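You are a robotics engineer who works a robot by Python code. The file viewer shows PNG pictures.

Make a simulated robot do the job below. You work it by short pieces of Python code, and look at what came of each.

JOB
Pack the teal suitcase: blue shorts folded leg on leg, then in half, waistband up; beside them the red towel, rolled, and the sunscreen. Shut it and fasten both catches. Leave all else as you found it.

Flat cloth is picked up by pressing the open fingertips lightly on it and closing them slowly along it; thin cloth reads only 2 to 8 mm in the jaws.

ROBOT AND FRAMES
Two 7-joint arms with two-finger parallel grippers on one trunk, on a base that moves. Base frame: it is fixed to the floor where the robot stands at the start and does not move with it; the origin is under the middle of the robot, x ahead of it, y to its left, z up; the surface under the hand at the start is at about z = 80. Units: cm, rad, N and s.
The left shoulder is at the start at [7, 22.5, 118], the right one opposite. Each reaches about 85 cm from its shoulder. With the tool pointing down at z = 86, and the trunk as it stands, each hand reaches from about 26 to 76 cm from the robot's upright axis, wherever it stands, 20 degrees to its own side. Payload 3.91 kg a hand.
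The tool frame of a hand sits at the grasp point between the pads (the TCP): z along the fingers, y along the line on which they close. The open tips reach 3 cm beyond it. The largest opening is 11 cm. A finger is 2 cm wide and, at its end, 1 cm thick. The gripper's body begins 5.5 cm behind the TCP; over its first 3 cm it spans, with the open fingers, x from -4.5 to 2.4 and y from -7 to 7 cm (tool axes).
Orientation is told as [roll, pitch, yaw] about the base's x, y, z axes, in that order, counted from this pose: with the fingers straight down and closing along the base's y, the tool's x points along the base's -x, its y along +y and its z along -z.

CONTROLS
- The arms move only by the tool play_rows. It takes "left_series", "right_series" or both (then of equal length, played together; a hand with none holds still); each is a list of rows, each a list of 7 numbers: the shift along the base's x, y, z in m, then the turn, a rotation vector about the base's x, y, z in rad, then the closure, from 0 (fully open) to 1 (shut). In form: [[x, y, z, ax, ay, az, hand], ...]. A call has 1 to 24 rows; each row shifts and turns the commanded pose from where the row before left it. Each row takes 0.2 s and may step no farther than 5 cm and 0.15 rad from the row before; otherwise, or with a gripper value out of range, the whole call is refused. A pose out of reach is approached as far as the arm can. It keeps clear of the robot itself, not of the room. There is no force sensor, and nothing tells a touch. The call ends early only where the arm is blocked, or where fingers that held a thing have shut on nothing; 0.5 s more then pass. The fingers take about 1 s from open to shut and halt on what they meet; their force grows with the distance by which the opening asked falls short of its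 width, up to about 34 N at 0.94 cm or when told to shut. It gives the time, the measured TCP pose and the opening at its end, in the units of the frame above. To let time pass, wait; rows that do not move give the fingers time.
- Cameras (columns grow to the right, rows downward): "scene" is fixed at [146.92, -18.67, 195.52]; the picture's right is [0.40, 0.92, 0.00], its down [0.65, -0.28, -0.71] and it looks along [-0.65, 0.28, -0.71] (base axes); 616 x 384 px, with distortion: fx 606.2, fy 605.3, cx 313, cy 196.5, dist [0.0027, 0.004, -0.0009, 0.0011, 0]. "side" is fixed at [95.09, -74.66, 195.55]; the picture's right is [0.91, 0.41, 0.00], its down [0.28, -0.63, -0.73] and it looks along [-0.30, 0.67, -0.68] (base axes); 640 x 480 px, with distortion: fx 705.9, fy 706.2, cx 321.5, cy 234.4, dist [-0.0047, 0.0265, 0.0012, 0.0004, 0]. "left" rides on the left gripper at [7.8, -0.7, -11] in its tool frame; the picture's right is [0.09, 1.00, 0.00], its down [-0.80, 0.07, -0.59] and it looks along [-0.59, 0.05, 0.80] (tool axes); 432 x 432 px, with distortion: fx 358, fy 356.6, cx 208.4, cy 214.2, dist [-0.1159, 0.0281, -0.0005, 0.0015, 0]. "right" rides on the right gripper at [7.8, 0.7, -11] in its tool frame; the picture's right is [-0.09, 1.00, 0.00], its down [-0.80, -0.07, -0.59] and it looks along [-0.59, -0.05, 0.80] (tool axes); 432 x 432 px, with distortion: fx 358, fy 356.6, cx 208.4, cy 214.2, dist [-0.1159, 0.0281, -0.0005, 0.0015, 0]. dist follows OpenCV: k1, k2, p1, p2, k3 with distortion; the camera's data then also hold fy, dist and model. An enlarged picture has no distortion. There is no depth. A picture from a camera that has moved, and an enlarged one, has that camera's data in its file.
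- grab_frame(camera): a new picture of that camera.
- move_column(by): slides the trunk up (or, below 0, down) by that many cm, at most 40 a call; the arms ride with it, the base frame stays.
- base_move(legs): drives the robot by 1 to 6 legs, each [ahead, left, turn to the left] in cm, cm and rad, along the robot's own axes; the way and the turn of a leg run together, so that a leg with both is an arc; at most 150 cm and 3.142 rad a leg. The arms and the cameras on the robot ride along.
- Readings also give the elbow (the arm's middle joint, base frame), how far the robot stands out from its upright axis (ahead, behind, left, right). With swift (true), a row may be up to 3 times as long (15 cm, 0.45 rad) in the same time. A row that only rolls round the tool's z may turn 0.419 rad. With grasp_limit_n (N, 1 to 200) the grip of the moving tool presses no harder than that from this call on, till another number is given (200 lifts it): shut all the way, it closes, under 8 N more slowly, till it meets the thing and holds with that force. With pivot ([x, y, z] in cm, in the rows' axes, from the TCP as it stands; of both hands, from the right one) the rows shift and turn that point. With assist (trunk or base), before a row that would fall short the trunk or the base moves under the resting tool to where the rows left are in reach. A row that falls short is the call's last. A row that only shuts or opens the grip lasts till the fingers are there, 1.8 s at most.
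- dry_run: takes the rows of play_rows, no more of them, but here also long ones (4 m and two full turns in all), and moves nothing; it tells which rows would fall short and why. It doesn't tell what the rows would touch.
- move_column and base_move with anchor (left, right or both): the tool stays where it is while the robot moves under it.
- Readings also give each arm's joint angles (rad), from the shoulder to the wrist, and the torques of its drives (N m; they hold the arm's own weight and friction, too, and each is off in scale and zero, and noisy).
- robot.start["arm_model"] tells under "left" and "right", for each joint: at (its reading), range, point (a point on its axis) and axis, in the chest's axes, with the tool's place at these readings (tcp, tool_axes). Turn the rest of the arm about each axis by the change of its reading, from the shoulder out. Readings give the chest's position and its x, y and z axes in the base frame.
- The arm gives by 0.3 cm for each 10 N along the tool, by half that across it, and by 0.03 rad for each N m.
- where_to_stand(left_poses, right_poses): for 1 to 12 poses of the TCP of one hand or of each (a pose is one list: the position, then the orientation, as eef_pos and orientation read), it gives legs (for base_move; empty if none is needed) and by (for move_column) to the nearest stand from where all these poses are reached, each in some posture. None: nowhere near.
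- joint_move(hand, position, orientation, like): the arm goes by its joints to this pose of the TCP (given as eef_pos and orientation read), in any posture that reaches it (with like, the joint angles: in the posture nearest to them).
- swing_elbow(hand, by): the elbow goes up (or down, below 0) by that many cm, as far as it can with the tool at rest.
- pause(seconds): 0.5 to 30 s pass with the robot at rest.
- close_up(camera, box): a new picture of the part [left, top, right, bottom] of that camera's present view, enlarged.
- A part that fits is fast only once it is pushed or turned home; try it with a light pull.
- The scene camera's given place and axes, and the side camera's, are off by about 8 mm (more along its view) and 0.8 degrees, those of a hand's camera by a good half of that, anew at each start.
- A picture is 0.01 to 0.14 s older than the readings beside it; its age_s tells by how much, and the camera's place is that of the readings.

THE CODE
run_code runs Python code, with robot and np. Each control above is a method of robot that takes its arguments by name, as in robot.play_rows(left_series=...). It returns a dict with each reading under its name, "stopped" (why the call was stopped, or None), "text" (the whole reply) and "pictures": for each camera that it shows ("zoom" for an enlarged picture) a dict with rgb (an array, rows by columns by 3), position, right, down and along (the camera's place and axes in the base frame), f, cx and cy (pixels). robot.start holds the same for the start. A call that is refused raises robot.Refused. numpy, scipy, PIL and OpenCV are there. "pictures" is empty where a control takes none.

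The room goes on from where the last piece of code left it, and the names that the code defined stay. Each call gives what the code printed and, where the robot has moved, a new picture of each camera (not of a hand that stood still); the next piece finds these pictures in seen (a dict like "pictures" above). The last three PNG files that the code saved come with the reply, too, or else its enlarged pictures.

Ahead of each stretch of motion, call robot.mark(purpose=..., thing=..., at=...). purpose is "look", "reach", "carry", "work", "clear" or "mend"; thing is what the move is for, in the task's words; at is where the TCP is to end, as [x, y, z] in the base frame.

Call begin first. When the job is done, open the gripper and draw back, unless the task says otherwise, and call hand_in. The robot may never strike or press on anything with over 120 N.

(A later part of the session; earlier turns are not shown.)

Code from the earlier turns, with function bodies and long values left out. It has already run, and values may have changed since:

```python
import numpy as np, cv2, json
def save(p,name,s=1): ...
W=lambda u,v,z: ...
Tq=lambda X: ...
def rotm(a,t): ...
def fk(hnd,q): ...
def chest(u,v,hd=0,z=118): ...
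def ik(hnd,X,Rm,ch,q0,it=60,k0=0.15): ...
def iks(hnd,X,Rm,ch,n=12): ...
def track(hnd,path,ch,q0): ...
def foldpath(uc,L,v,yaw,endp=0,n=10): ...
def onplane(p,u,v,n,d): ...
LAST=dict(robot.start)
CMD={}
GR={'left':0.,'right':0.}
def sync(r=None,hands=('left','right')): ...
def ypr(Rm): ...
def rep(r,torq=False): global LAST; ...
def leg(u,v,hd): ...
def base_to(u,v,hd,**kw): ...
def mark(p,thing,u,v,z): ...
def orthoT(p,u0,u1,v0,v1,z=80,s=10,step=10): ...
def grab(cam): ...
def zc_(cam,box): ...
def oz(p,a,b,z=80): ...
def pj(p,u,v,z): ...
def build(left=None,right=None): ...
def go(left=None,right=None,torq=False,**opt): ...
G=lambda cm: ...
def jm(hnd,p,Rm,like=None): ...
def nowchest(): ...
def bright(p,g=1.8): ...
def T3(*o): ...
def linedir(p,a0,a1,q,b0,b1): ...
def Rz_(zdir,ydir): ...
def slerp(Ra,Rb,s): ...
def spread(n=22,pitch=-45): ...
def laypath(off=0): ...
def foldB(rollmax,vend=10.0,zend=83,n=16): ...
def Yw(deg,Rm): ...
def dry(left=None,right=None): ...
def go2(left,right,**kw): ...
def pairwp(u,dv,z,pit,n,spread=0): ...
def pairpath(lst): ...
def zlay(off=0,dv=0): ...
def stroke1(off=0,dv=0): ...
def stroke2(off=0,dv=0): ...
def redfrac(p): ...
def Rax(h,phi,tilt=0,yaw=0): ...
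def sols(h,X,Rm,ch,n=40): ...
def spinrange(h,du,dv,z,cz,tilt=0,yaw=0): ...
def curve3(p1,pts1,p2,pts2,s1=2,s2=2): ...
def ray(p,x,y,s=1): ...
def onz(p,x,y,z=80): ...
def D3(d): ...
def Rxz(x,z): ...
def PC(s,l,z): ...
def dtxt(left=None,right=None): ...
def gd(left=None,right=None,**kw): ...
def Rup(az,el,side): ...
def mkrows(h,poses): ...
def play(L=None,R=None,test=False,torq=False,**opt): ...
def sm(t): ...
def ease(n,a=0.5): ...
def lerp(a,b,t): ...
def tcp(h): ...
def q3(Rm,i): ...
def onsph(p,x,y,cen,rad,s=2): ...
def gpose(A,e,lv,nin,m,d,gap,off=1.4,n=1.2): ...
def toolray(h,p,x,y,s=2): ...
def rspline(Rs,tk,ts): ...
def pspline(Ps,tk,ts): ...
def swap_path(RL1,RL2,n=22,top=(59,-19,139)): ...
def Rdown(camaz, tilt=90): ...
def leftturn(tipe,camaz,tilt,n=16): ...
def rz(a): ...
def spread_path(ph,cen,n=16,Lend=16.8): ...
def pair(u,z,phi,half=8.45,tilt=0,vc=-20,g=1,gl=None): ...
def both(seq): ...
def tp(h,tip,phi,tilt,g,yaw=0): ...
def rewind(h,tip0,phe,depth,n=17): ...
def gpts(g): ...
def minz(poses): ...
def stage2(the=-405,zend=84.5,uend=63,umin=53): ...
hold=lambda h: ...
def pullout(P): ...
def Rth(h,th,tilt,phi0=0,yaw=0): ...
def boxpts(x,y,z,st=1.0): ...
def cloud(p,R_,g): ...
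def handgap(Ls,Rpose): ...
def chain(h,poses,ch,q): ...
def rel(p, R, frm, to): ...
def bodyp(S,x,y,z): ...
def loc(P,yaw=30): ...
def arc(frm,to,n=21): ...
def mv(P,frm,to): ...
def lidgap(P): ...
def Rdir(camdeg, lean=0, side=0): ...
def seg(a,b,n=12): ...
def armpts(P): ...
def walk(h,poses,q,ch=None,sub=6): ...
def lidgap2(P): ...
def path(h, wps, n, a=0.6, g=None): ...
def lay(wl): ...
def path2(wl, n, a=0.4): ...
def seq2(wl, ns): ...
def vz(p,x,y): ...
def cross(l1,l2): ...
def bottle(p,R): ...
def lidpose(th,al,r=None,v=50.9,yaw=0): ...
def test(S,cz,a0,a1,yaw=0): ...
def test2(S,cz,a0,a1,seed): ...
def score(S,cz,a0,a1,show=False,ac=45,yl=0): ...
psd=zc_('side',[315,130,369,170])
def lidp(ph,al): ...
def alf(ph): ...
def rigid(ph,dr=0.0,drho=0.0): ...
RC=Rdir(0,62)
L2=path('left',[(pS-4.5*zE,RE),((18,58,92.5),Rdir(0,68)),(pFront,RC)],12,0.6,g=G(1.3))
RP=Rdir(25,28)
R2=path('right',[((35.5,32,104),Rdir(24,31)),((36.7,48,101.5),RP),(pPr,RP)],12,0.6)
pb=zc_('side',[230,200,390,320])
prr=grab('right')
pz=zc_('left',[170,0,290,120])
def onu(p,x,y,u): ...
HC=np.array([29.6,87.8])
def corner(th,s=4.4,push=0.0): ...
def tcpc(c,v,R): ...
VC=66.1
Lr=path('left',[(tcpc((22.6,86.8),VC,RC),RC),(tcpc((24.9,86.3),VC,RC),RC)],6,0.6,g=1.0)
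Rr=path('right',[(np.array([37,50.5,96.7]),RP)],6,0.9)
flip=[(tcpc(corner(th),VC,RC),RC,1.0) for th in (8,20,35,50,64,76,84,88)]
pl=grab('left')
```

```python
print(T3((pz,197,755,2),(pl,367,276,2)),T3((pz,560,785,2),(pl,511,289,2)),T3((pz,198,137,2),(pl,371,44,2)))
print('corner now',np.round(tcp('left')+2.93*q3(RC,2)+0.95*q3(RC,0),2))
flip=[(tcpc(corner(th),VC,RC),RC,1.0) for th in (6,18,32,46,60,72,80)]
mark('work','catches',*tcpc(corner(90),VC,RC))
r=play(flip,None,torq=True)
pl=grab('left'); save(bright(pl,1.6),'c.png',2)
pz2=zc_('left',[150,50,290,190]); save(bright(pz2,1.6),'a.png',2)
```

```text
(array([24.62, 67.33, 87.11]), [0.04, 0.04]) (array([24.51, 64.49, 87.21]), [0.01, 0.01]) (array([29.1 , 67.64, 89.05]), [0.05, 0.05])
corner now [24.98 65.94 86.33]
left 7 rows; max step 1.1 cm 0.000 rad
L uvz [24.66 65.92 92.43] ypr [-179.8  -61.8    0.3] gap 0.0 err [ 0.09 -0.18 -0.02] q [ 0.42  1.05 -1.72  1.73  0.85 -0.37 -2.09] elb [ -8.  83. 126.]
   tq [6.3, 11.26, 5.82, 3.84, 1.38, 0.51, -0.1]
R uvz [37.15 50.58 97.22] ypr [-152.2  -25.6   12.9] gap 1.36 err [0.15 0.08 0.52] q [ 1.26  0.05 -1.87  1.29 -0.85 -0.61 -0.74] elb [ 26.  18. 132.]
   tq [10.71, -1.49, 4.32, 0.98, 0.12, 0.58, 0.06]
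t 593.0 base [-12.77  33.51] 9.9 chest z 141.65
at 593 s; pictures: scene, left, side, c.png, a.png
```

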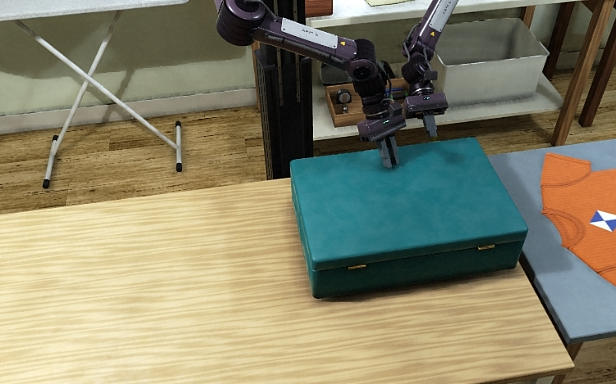

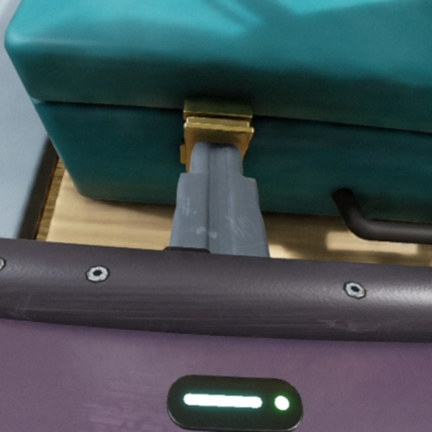

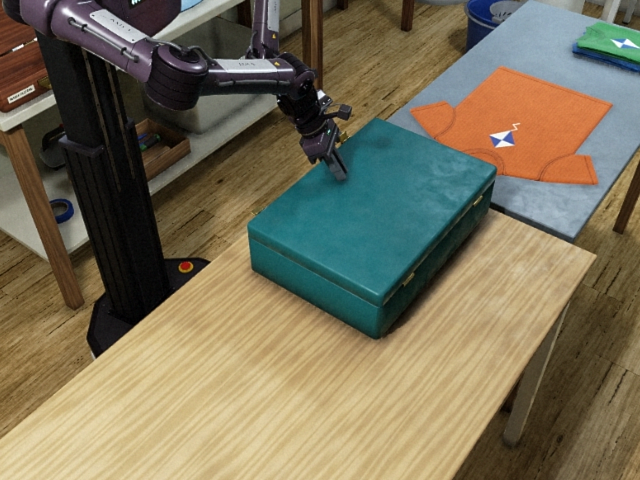

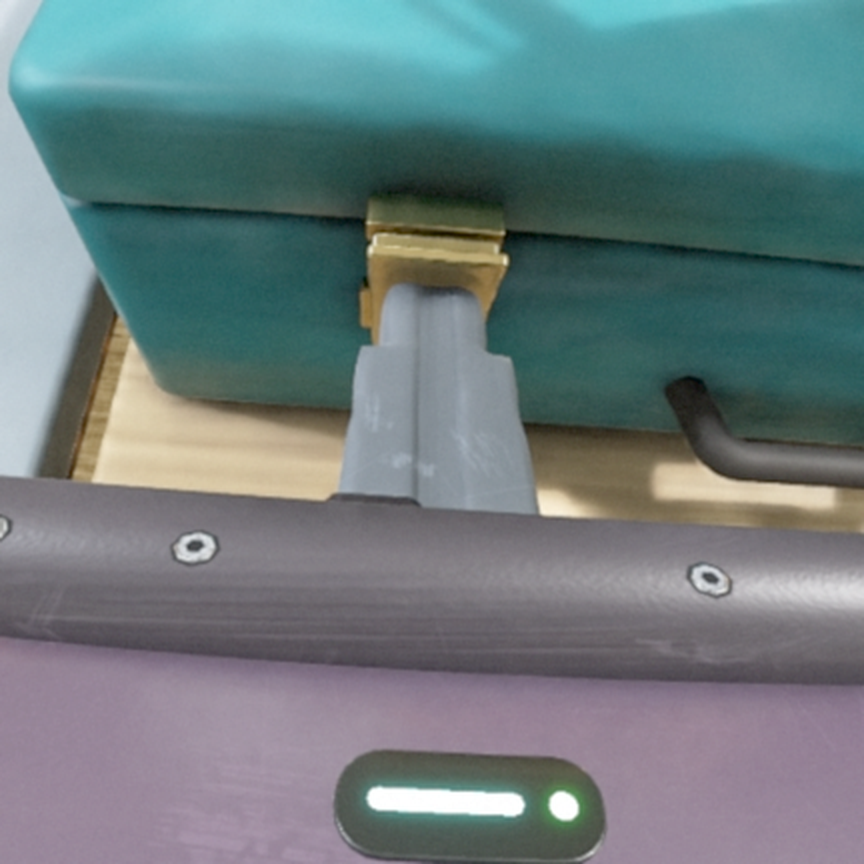

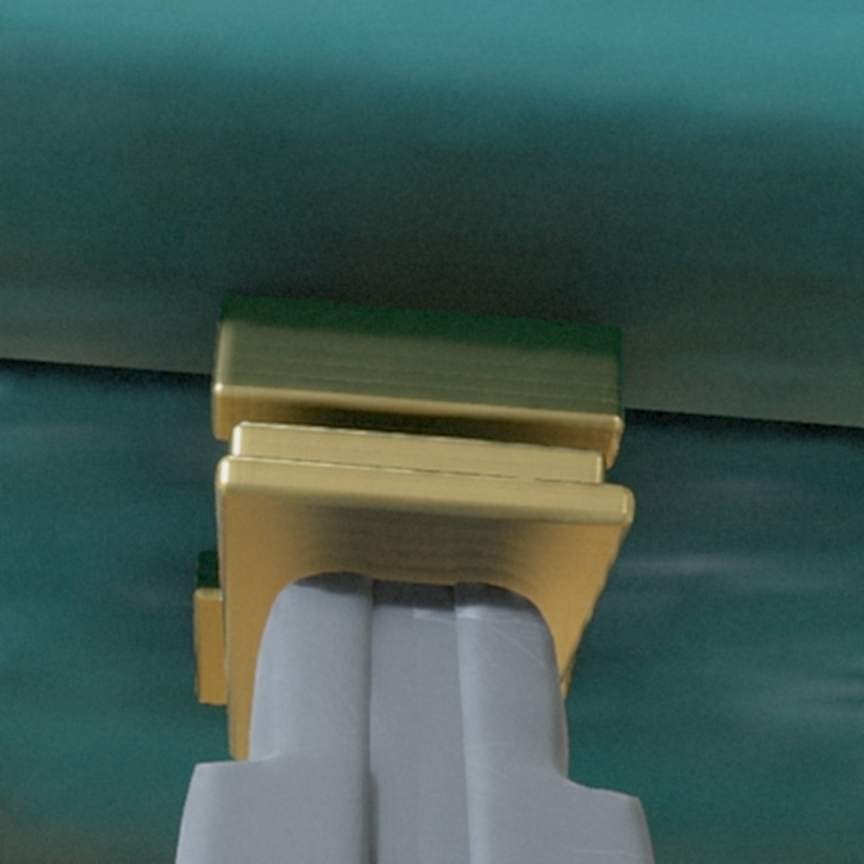

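```python
rows=[(tcpc(c,VC,RC),RC,1.0) for c in ((28.0,92.05),(28.35,92.15),(28.65,92.2))]
r=play(rows,None,torq=True)
print('corner now',np.round(tcp('left')+2.93*q3(RC,2)+0.95*q3(RC,0),2))
pz2=zc_('left',[150,50,290,190]); save(bright(pz2,1.6),'a.png',2)
```

```text
left 3 rows; max step 0.4 cm 0.000 rad
L uvz [25.64 65.94 92.73] ypr [-179.8  -61.8    0.4] gap 0.0 err [ 0.03 -0.16 -0.01] q [ 0.44  1.05 -1.7   1.73  0.82 -0.38 -2.08] elb [ -7.  83. 127.]
   tq [7.87, 9.99, 7.54, 4.09, 1.57, 0.55, -0.03]
R uvz [37.15 50.58 97.22] ypr [-152.2  -25.6   12.9] gap 1.36 err [0.15 0.08 0.52] q [ 1.26  0.05 -1.87  1.28 -0.85 -0.61 -0.74] elb [ 26.  18. 132.]
   tq [10.22, -1.48, 4.24, 1.03, 0.07, 0.74, 0.04]
t 594.1 base [-12.77  33.51] 9.9 chest z 141.65
corner now [28.68 65.94 92.19]
at 594 s; pictures: scene, left, side, a.png
```

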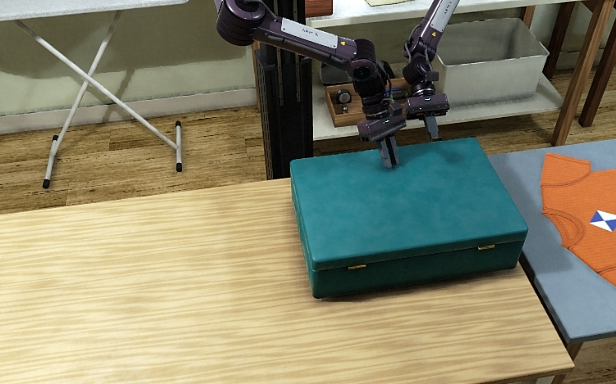

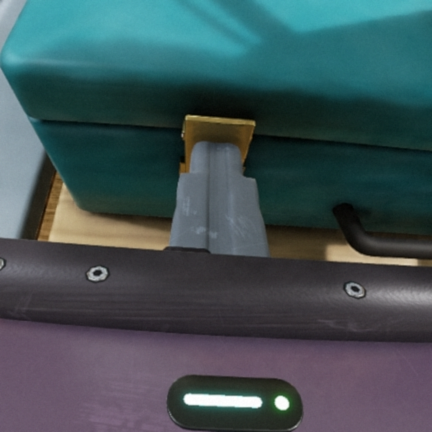

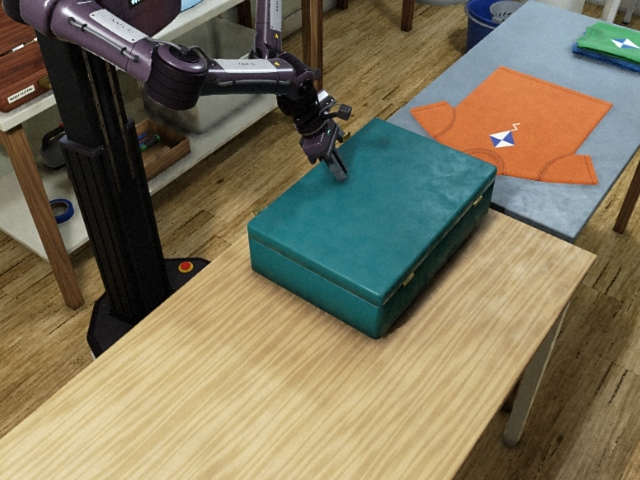

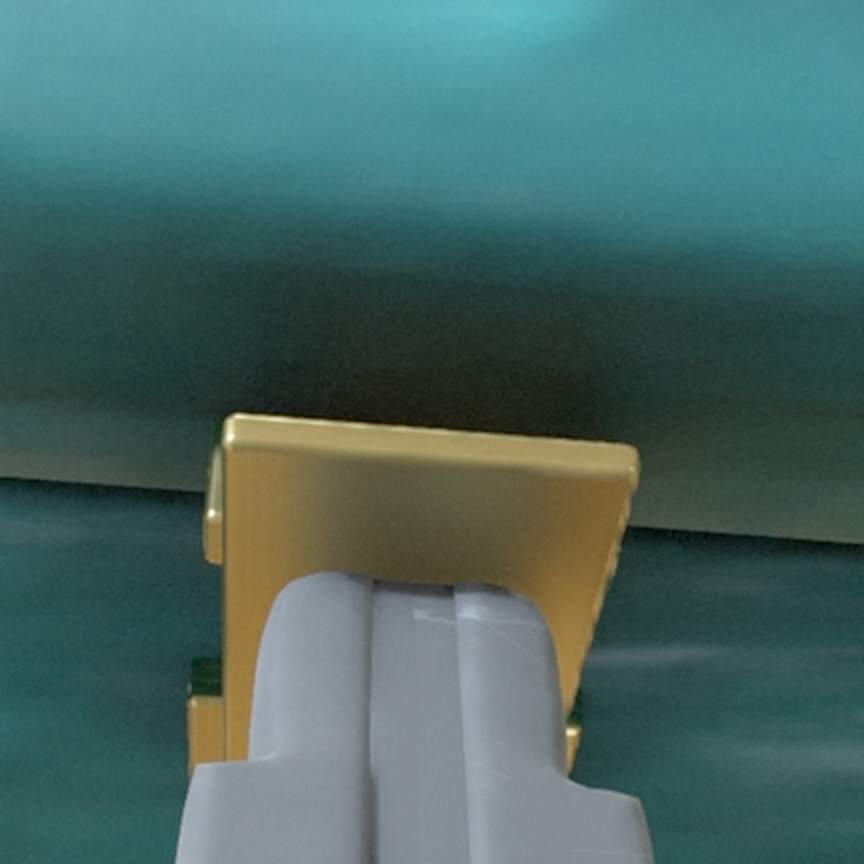

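```python
rows=[(tcpc(c,VC,RC),RC,1.0) for c in ((28.9,92.2),(29.1,92.2))]
r=play(rows,None,torq=True)
print('corner now',np.round(tcp('left')+2.93*q3(RC,2)+0.95*q3(RC,0),2))
pz3=zc_('left',[150,50,290,190]); save(bright(pz3,1.6),'a.png',2)
pb=zc_('side',[230,200,390,320]); save(bright(pb,1.4),'b.png',2)
```

```text
left 2 rows; max step 0.2 cm 0.000 rad
L uvz [25.71 65.87 92.6 ] ypr [179.9 -61.5   0.2] gap 0.0 err [-0.36 -0.23 -0.14] q [ 0.44  1.05 -1.7   1.72  0.81 -0.38 -2.08] elb [ -7.  83. 126.]
   tq [11.43, 8.64, 11.28, 4.18, 2.32, 0.89, -0.02]
R uvz [37.15 50.58 97.22] ypr [-152.1  -25.7   12.9] gap 1.36 err [0.15 0.08 0.52] q [ 1.26  0.05 -1.87  1.28 -0.84 -0.61 -0.74] elb [ 26.  18. 132.]
   tq [10.5, -1.97, 4.09, 1.68, 0.1, 0.91, -0.07]
t 594.9 base [-12.78  33.51] 9.9 chest z 141.65
corner now [28.74 65.87 92.06]
at 595 s; pictures: scene, side, a.png, b.png
```

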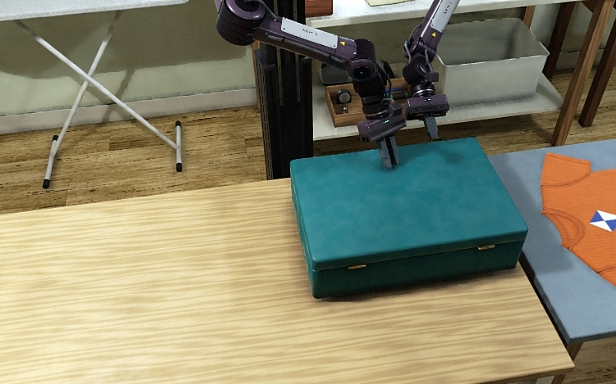

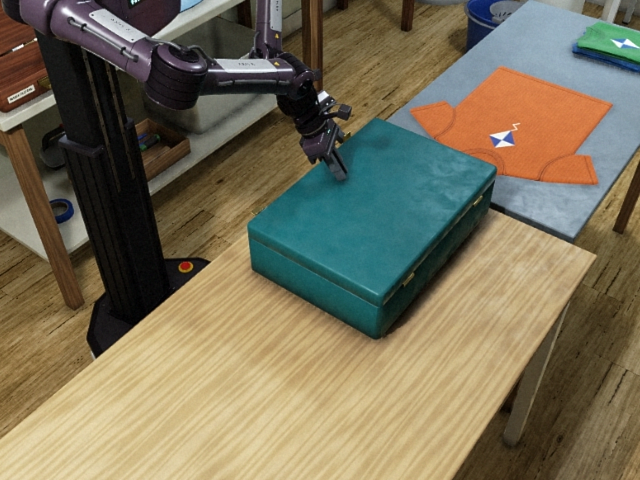

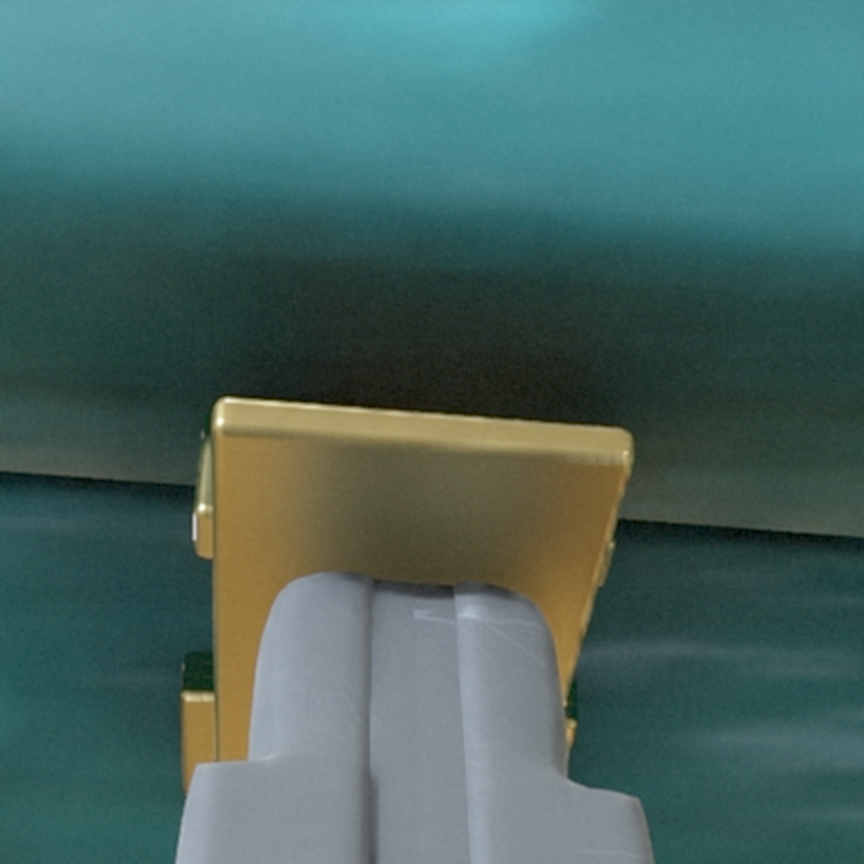

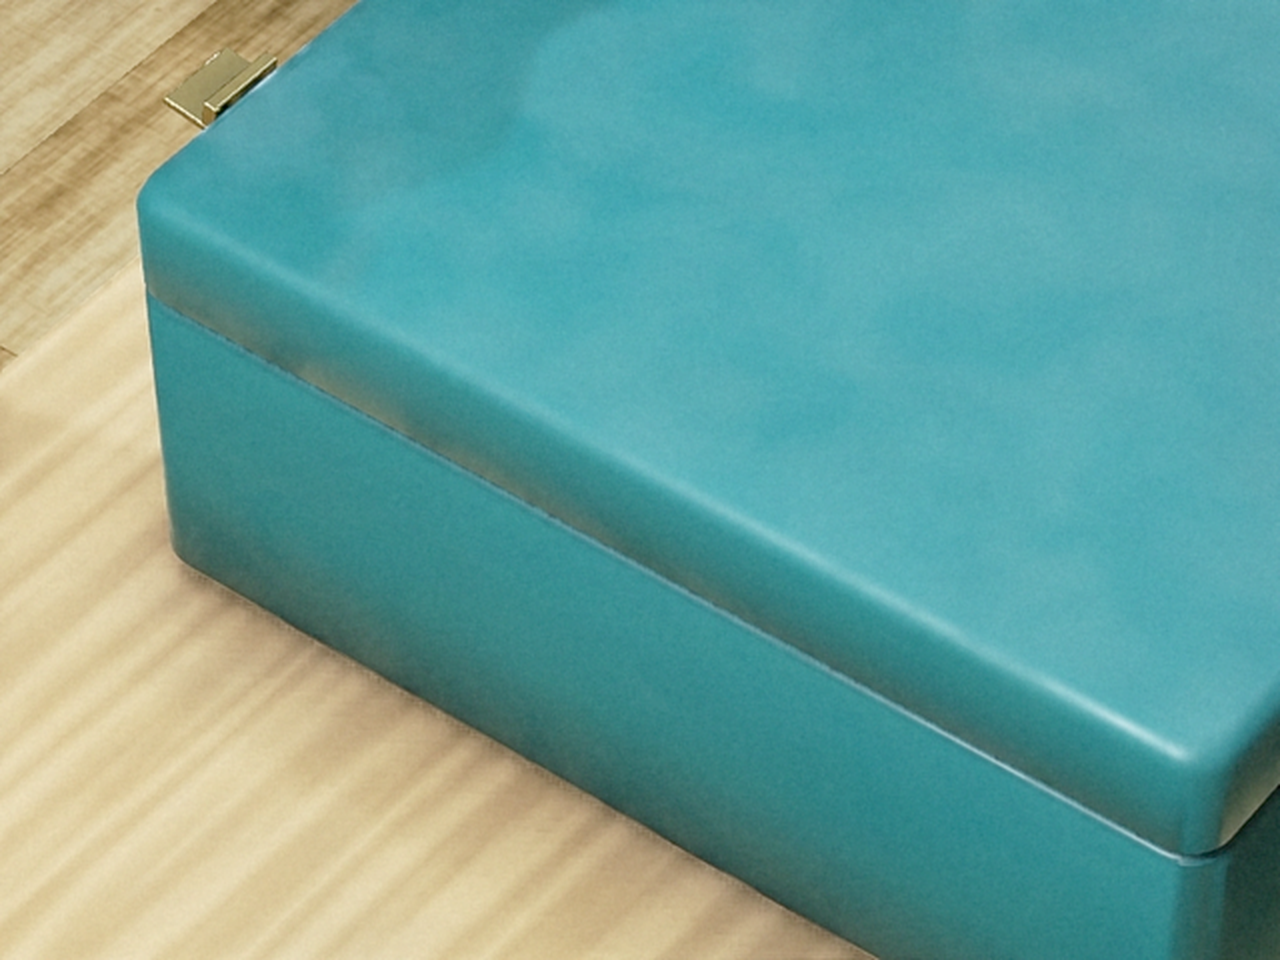

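```python
pB=tcpc((24.0,92.2),VC-1.0,RC)
Lr=path('left',[(pB,RC)],5,0.7)
mark('clear','catches',*pB)
r=play(Lr,None)
pz4=zc_('left',[130,0,290,160]); save(bright(pz4,1.6),'a.png',2)
pb=zc_('side',[320,115,384,163]); save(bright(pb,1.4),'b.png',2)
```

```text
left 5 rows; max step 1.4 cm 0.000 rad
L uvz [21.05 64.99 92.76] ypr [-179.8  -61.9    0.4] gap 0.0 err [ 0.08 -0.11  0.02] q [ 0.35  1.08 -1.74  1.79  0.96 -0.36 -2.17] elb [ -9.  83. 127.]
R uvz [37.15 50.58 97.22] ypr [-152.2  -25.6   12.9] gap 1.36 err [0.15 0.08 0.52] q [ 1.26  0.05 -1.87  1.28 -0.85 -0.61 -0.74] elb [ 26.  18. 132.]
t 596.3 base [-12.77  33.51] 9.9 chest z 141.65
at 596 s; pictures: scene, left, side, a.png, b.png
```

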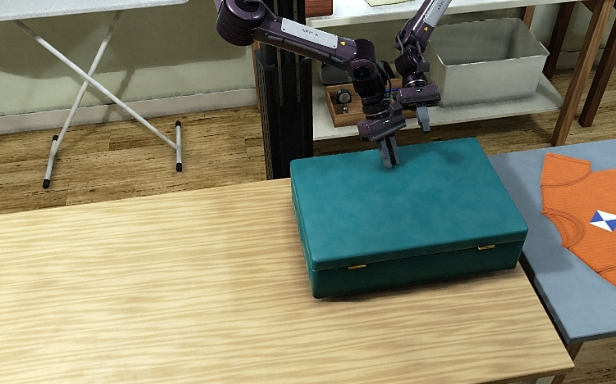

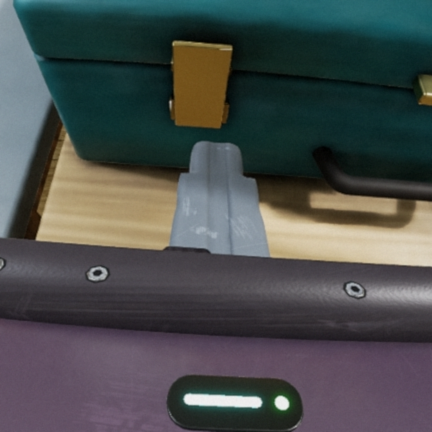

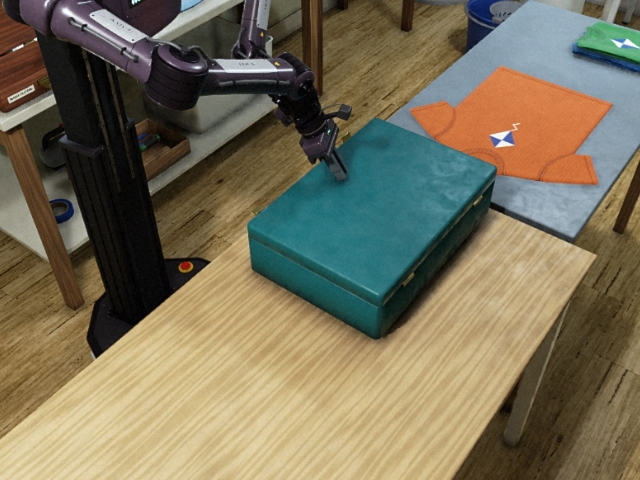

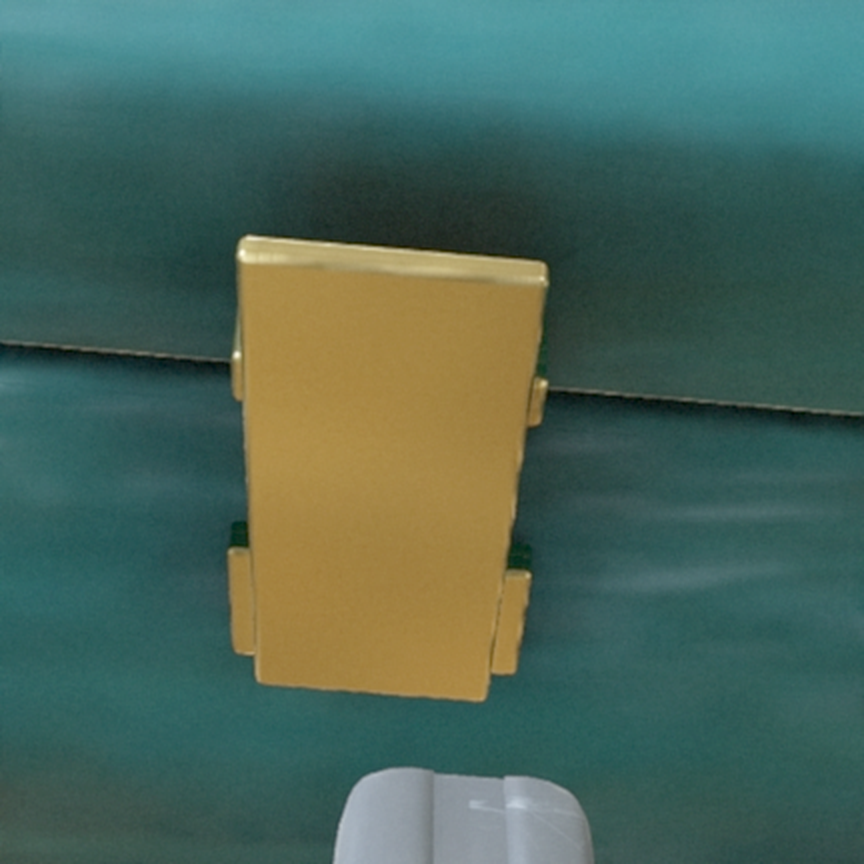

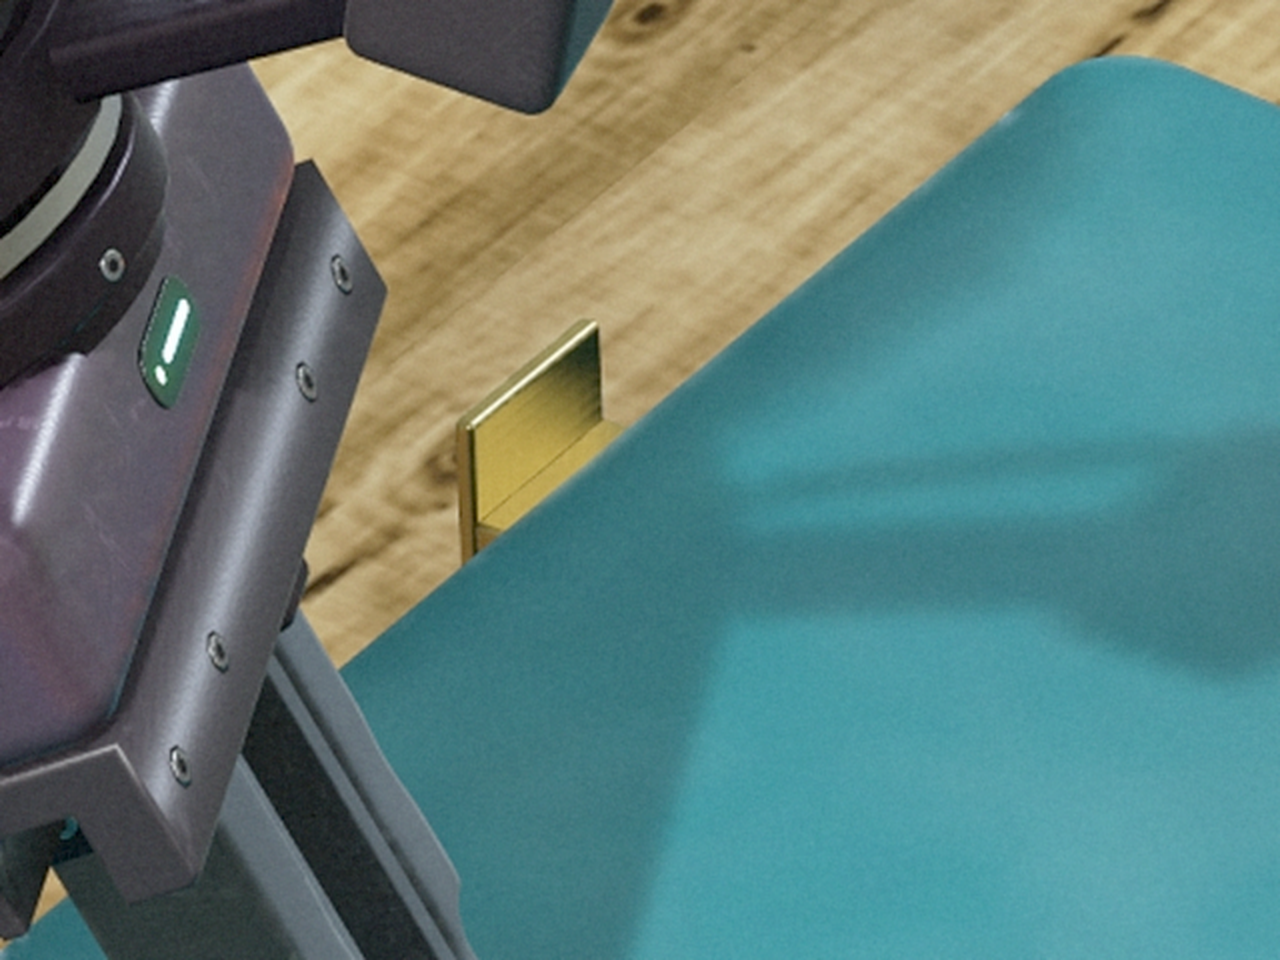

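```python
Pt,res=T3((pz4,547,262,2),(pb,472,428,2)); print('top -v inner',Pt,res)
print('top +v inner',T3((pz4,246,236,2),(pb,597,322,2)))
for tilt in (0,2,4,6,8):
    a=np.array(pj(pb,*Pt))*2; b=np.array(pj(pb,Pt[0]+1.7*np.sin(np.radians(tilt)),Pt[1],Pt[2]-1.7))*2
    print(tilt,'slope',np.round((b[0]-a[0])/(b[1]-a[1]),3),np.round(b-a,1))
# plate corners on the planes of its two side edges
def onv(p,x,y,v):
    a=oz(p,x,y,80); b=oz(p,x,y,90); t=(v-a[1])/(b[1]-a[1]); return np.round(a+(b-a)*t,2)
for nm,(x1,y1),(x2,y2) in (('top',(239,258),(548,285)),('bottom',(256,682),(487,701))):
    best=min((abs(np.linalg.norm(onu(pz4,x1/2,y1/2,u)-onu(pz4,x2/2,y2/2,u))-2.8),u) for u in np.arange(26,31,0.02))
    print(nm,best,onu(pz4,x1/2,y1/2,best[1]),onu(pz4,x2/2,y2/2,best[1]))
pq=zc_('side',[335,126,359,148]); save(bright(pq,1.4),'b.png',2)
```

```text
top -v inner [28.94 64.72 93.61] [0.19, 0.19]
top +v inner (array([28.94, 67.38, 93.63]), [0.22, 0.22])
0 slope -0.025 [ -2.8 112.8]
2 slope 0.01 [  1.2 114.5]
4 slope 0.044 [  5.1 116.2]
6 slope 0.076 [  9.  117.9]
8 slope 0.108 [ 12.9 119.6]
top (np.float64(2.6645352591003757e-15), np.float64(29.079999999999934)) [29.08 67.32 93.1 ] [29.08 64.52 93.1 ]
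bottom (np.float64(1.7857085926831218e-05), np.float64(29.25999999999993)) [29.26 67.29 87.07] [29.26 64.49 87.06]
at 596 s; pictures: b.png
```

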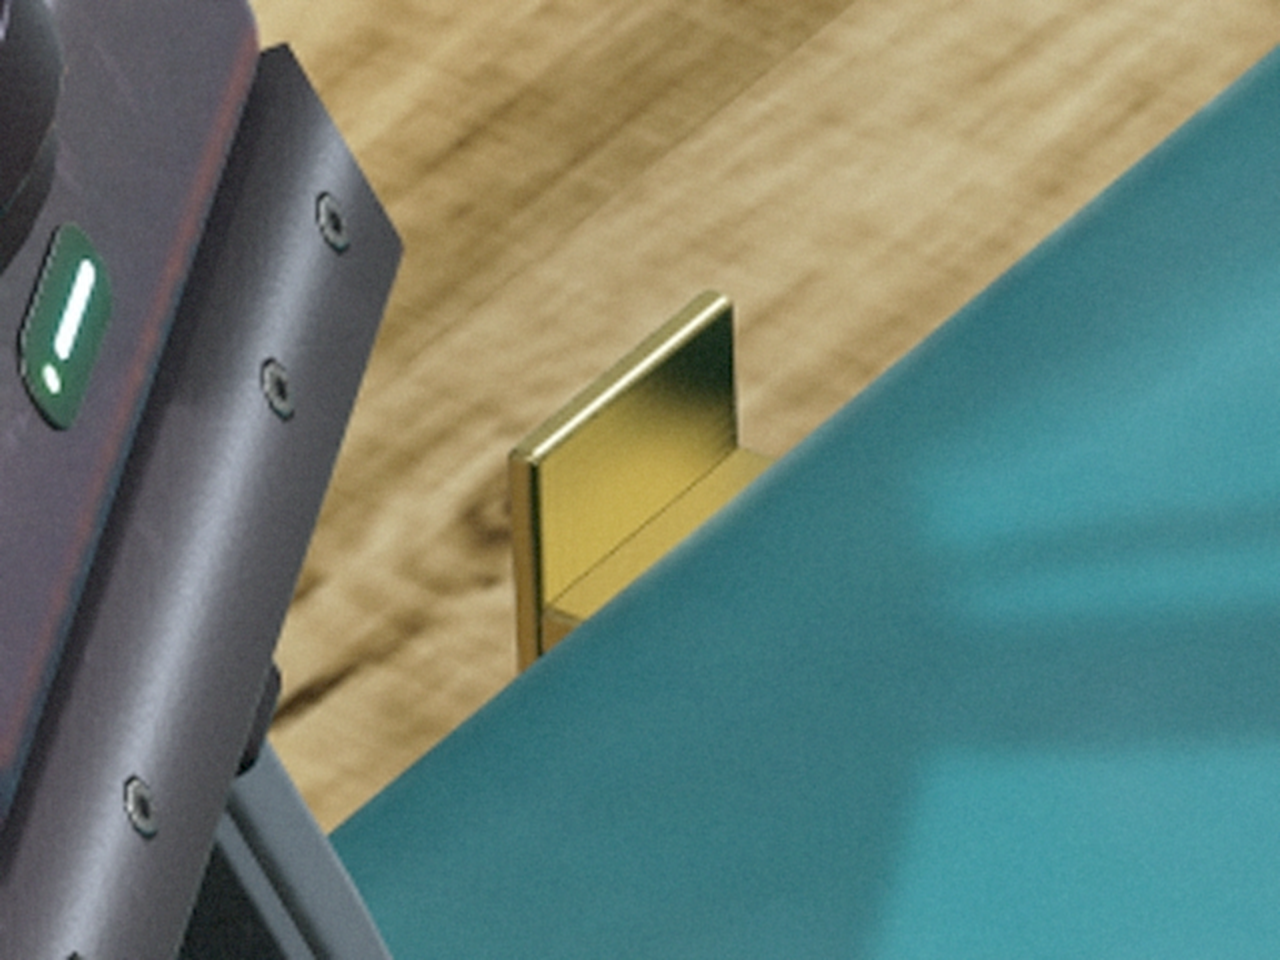

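```python
for nm,p_,pts_ in (('4N',pz2,((232,413),(634,446))),('17N',pz3,((222,397),(628,429))),('free',pz4,((246,236),(544,262)))):
    print(nm,[np.round(oz(p_,x/2,y/2,93.55),2) for x,y in pts_],'cam',np.round(Tq(p_['position']),2))
# keeper's and block's left front corners as a fixed reference
for nm,p_,k,b,s in (('4N',pz2,(207,512),(191,698),(100,485)),('17N',pz3,(197,508),(183,693),(100,478)),('free',pz4,(234,354),(230,548),(100,350))):
    print(nm,'keeper',onu(p_,k[0]/2,k[1]/2,29.15),'block',onu(p_,b[0]/2,b[1]/2,29.7),'seam',onu(p_,s[0]/2,s[1]/2,30.15))
print('keeper tri',T3((pz3,197,508,2),(pz4,234,354,2)),'block tri',T3((pz3,183,693,2),(pz4,230,548,2)))
# a known vertical in the side view, for reference: the case's corner edges
pv=zc_('side',[235,215,299,285]); save(bright(pv,1.5),'a.png',2)
a=np.array(pj(pv,30.6,26.6,93))*2; b=np.array(pj(pv,30.6,26.6,81))*2; print('predicted slope of a vertical',(b[0]-a[0])/(b[1]-a[1]),a,b)
```

```text
4N [array([28.99, 67.29, 93.55]), array([28.98, 64.64, 93.55])] cam [ 19.55  66.75 104.46]
17N [array([29.09, 67.28, 93.55]), array([29.09, 64.63, 93.55])] cam [ 19.69  66.67 104.38]
free [array([28.8 , 67.22, 93.55]), array([28.81, 64.61, 93.55])] cam [ 14.96  65.77 104.49]
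4N keeper [29.15 67.46 92.32] block [29.7  67.64 89.12] seam [30.15 68.36 91.28]
17N keeper [29.15 67.45 92.32] block [29.7  67.62 89.14] seam [30.15 68.27 91.32]
free keeper [29.15 67.4  91.98] block [29.7  67.59 88.81] seam [30.15 68.89 91.  ]
keeper tri (array([30.04, 67.51, 91.18]), [0.01, 0.01]) block tri (array([30.44, 67.69, 88.02]), [0.01, 0.01])
predicted slope of a vertical 0.10180541640314034 [353.5  159.45] [408.01 694.92]
at 596 s; pictures: a.png
```

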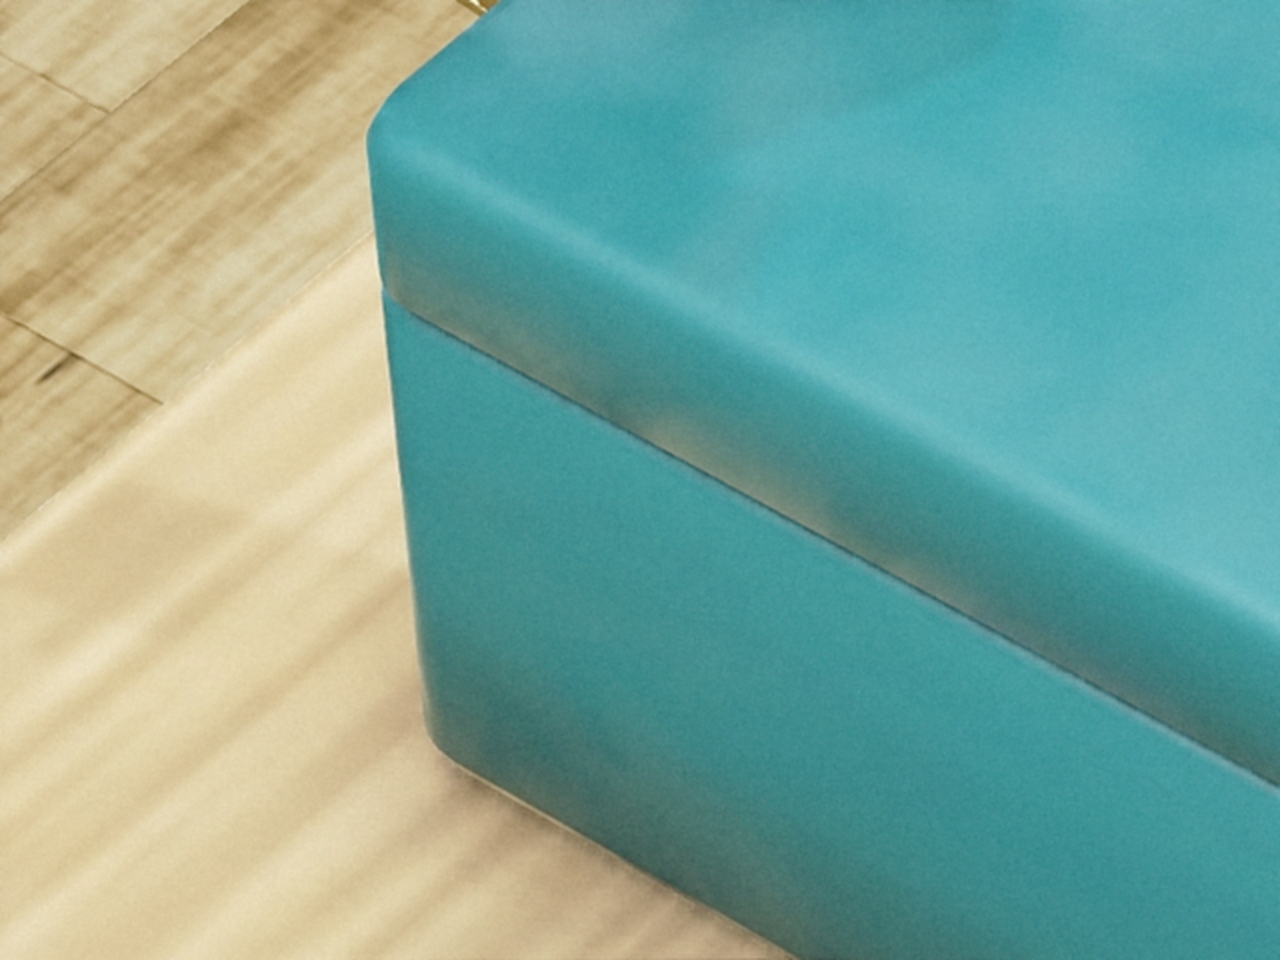

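```python
mark('work','catches',*tcpc((29.0,92.5),VC,RC))
Lr=path('left',[(tcpc((28.3,92.5),VC,RC),RC),(tcpc((29.2,92.5),VC,RC),RC)],6,0.8)
Rr=path('right',[(np.array([37,50.5,96.35]),RP)],6,0.8)
r=play(Lr,Rr)
def cn(): return tcp('left')+2.93*q3(RC,2)+0.95*q3(RC,0)
u_prev=cn()[0]; print('cmd 29.2 ->',np.round(cn(),2))
for uc in (29.45,29.7,29.95):
    r=robot.play_rows(left_series=mkrows('left',[(tcpc((uc,92.5),VC,RC),RC,1.0)])); LAST.update(r)
    CMD['left']=(W(*tcpc((uc,92.5),VC,RC)),RC)
    c=cn(); print('cmd',uc,'->',np.round(c,2),r['stopped'],np.round(r['left_joint torques'],1))
    if c[0]-u_prev>0.15 or r['stopped']: break
    u_prev=c[0]
pq=zc_('side',[335,126,359,148]); save(bright(pq,1.4),'b.png',2)
pz5=zc_('left',[150,50,290,190]); save(bright(pz5,1.6),'a.png',2)
```

```text
left 6 rows; max step 1.2 cm 0.000 rad
right 6 rows; max step 0.1 cm 0.000 rad
L uvz [25.69 65.85 92.94] ypr [179.9 -61.5   0.2] gap 0.0 err [-0.47 -0.25 -0.1 ] q [ 0.43  1.06 -1.68  1.74  0.8  -0.38 -2.09] elb [ -7.  83. 127.]
R uvz [37.14 50.58 97.22] ypr [-152.1  -25.9   13. ] gap 1.36 err [0.14 0.08 0.87] q [ 1.26  0.05 -1.87  1.28 -0.84 -0.61 -0.74] elb [ 26.  18. 132.]
t 597.7 base [-12.79  33.51] 9.9 chest z 141.65
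cmd 29.2 -> [28.73 65.85 92.4 ]
cmd 29.45 -> [28.77 65.89 92.3 ] None [12.8  9.  13.8  4.1  2.6  1.1 -0. ]
cmd 29.7 -> [29.05 65.88 92.33] None [12.7  8.8 13.3  3.6  2.6  1.3 -0. ]
at 599 s; pictures: scene, left, side, b.png, a.png
```

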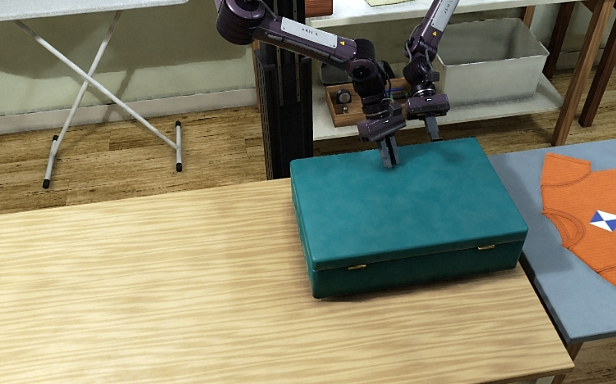

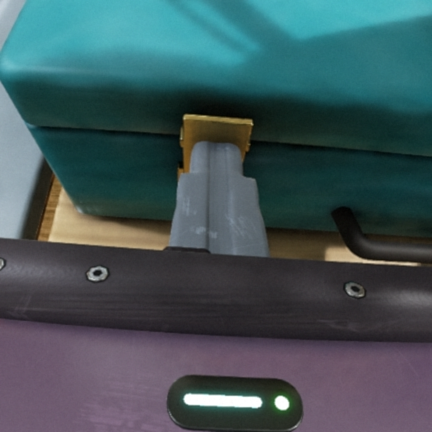

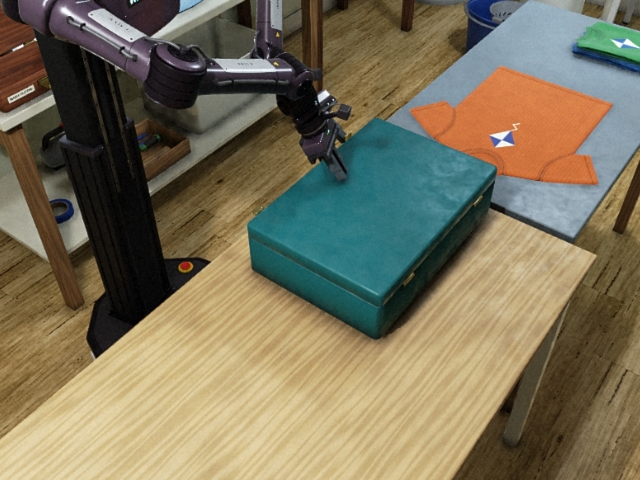

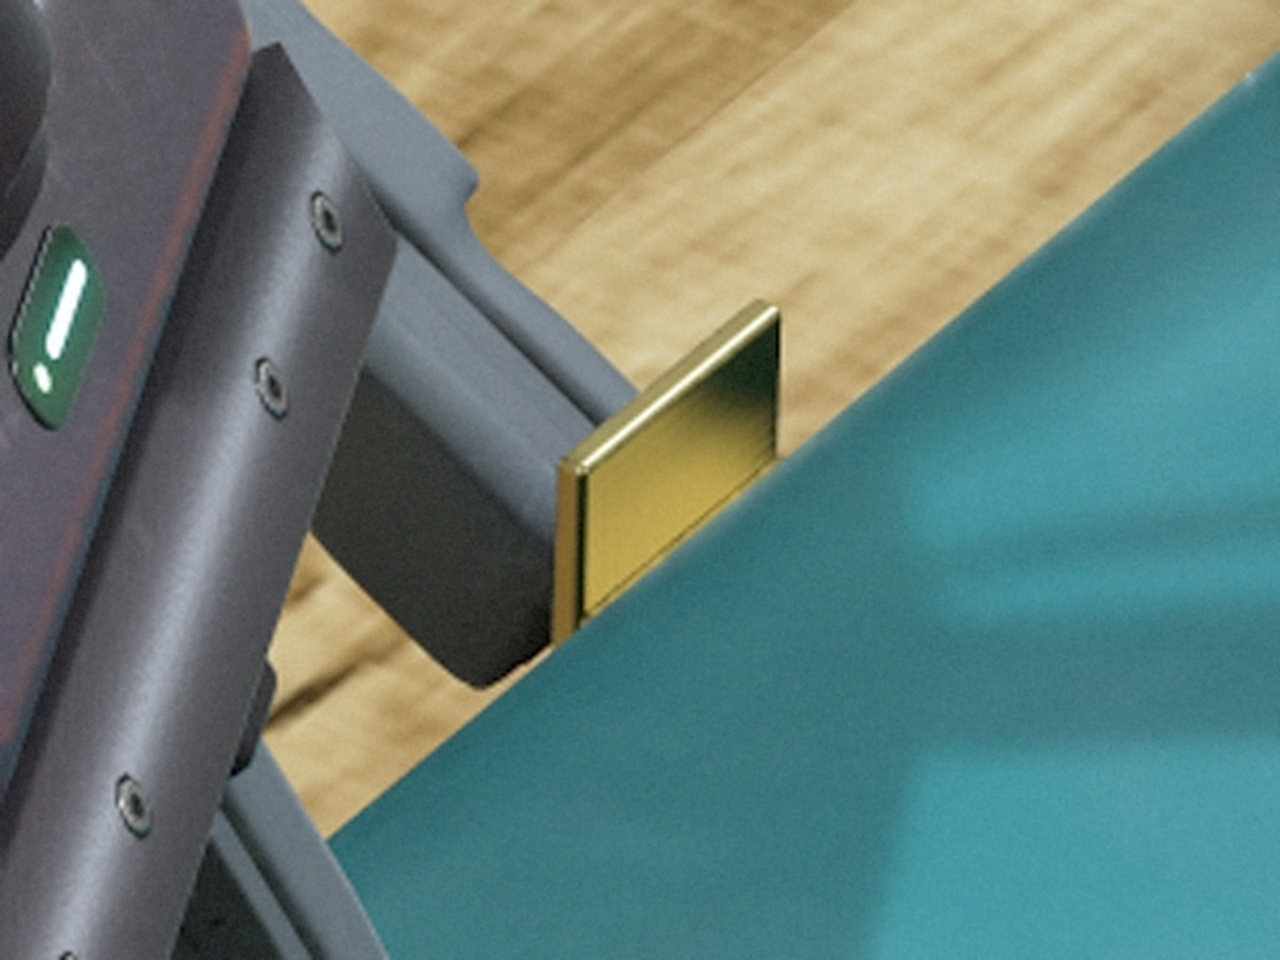

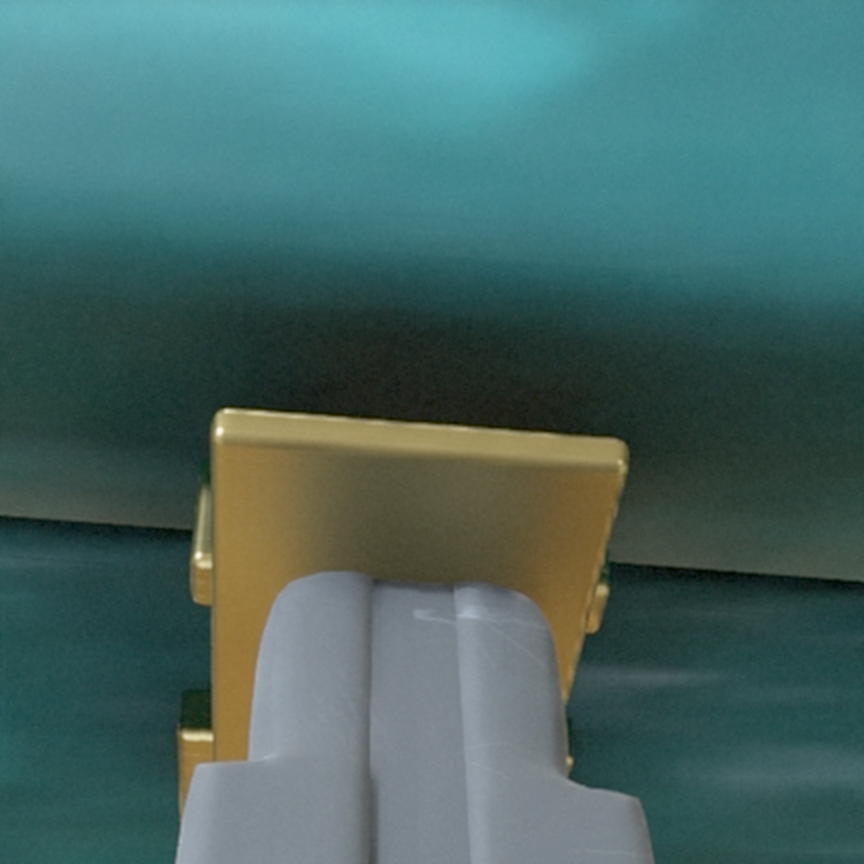

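```python
print(CMD, GR)
print(tcp('left'),tcp('right'),cn())
ps=grab('side'); save(bright(ps,1.0),'s.png',2)
pl=grab('left'); save(bright(pl,1.0),'l.png',2)
pc=grab('scene'); save(bright(pc,1.0),'c.png',2)
```

```text
{'left': (array([40.44, 58.69, 93.04]), array([[ 0.46, -0.22,  0.86],
       [-0.1 , -0.98, -0.19],
       [ 0.88,  0.  , -0.47]])), 'right': (array([47.13, 41.21, 96.35]), array([[ 0.86,  0.21,  0.46],
       [ 0.19, -0.98,  0.1 ],
       [ 0.47, -0.  , -0.88]]))} {'left': 1.0, 'right': 0.8727272727272728}
[26.01 65.88 92.87] [37.14 50.59 97.22] [29.05 65.88 92.33]
at 599 s; pictures: s.png, l.png, c.png
```

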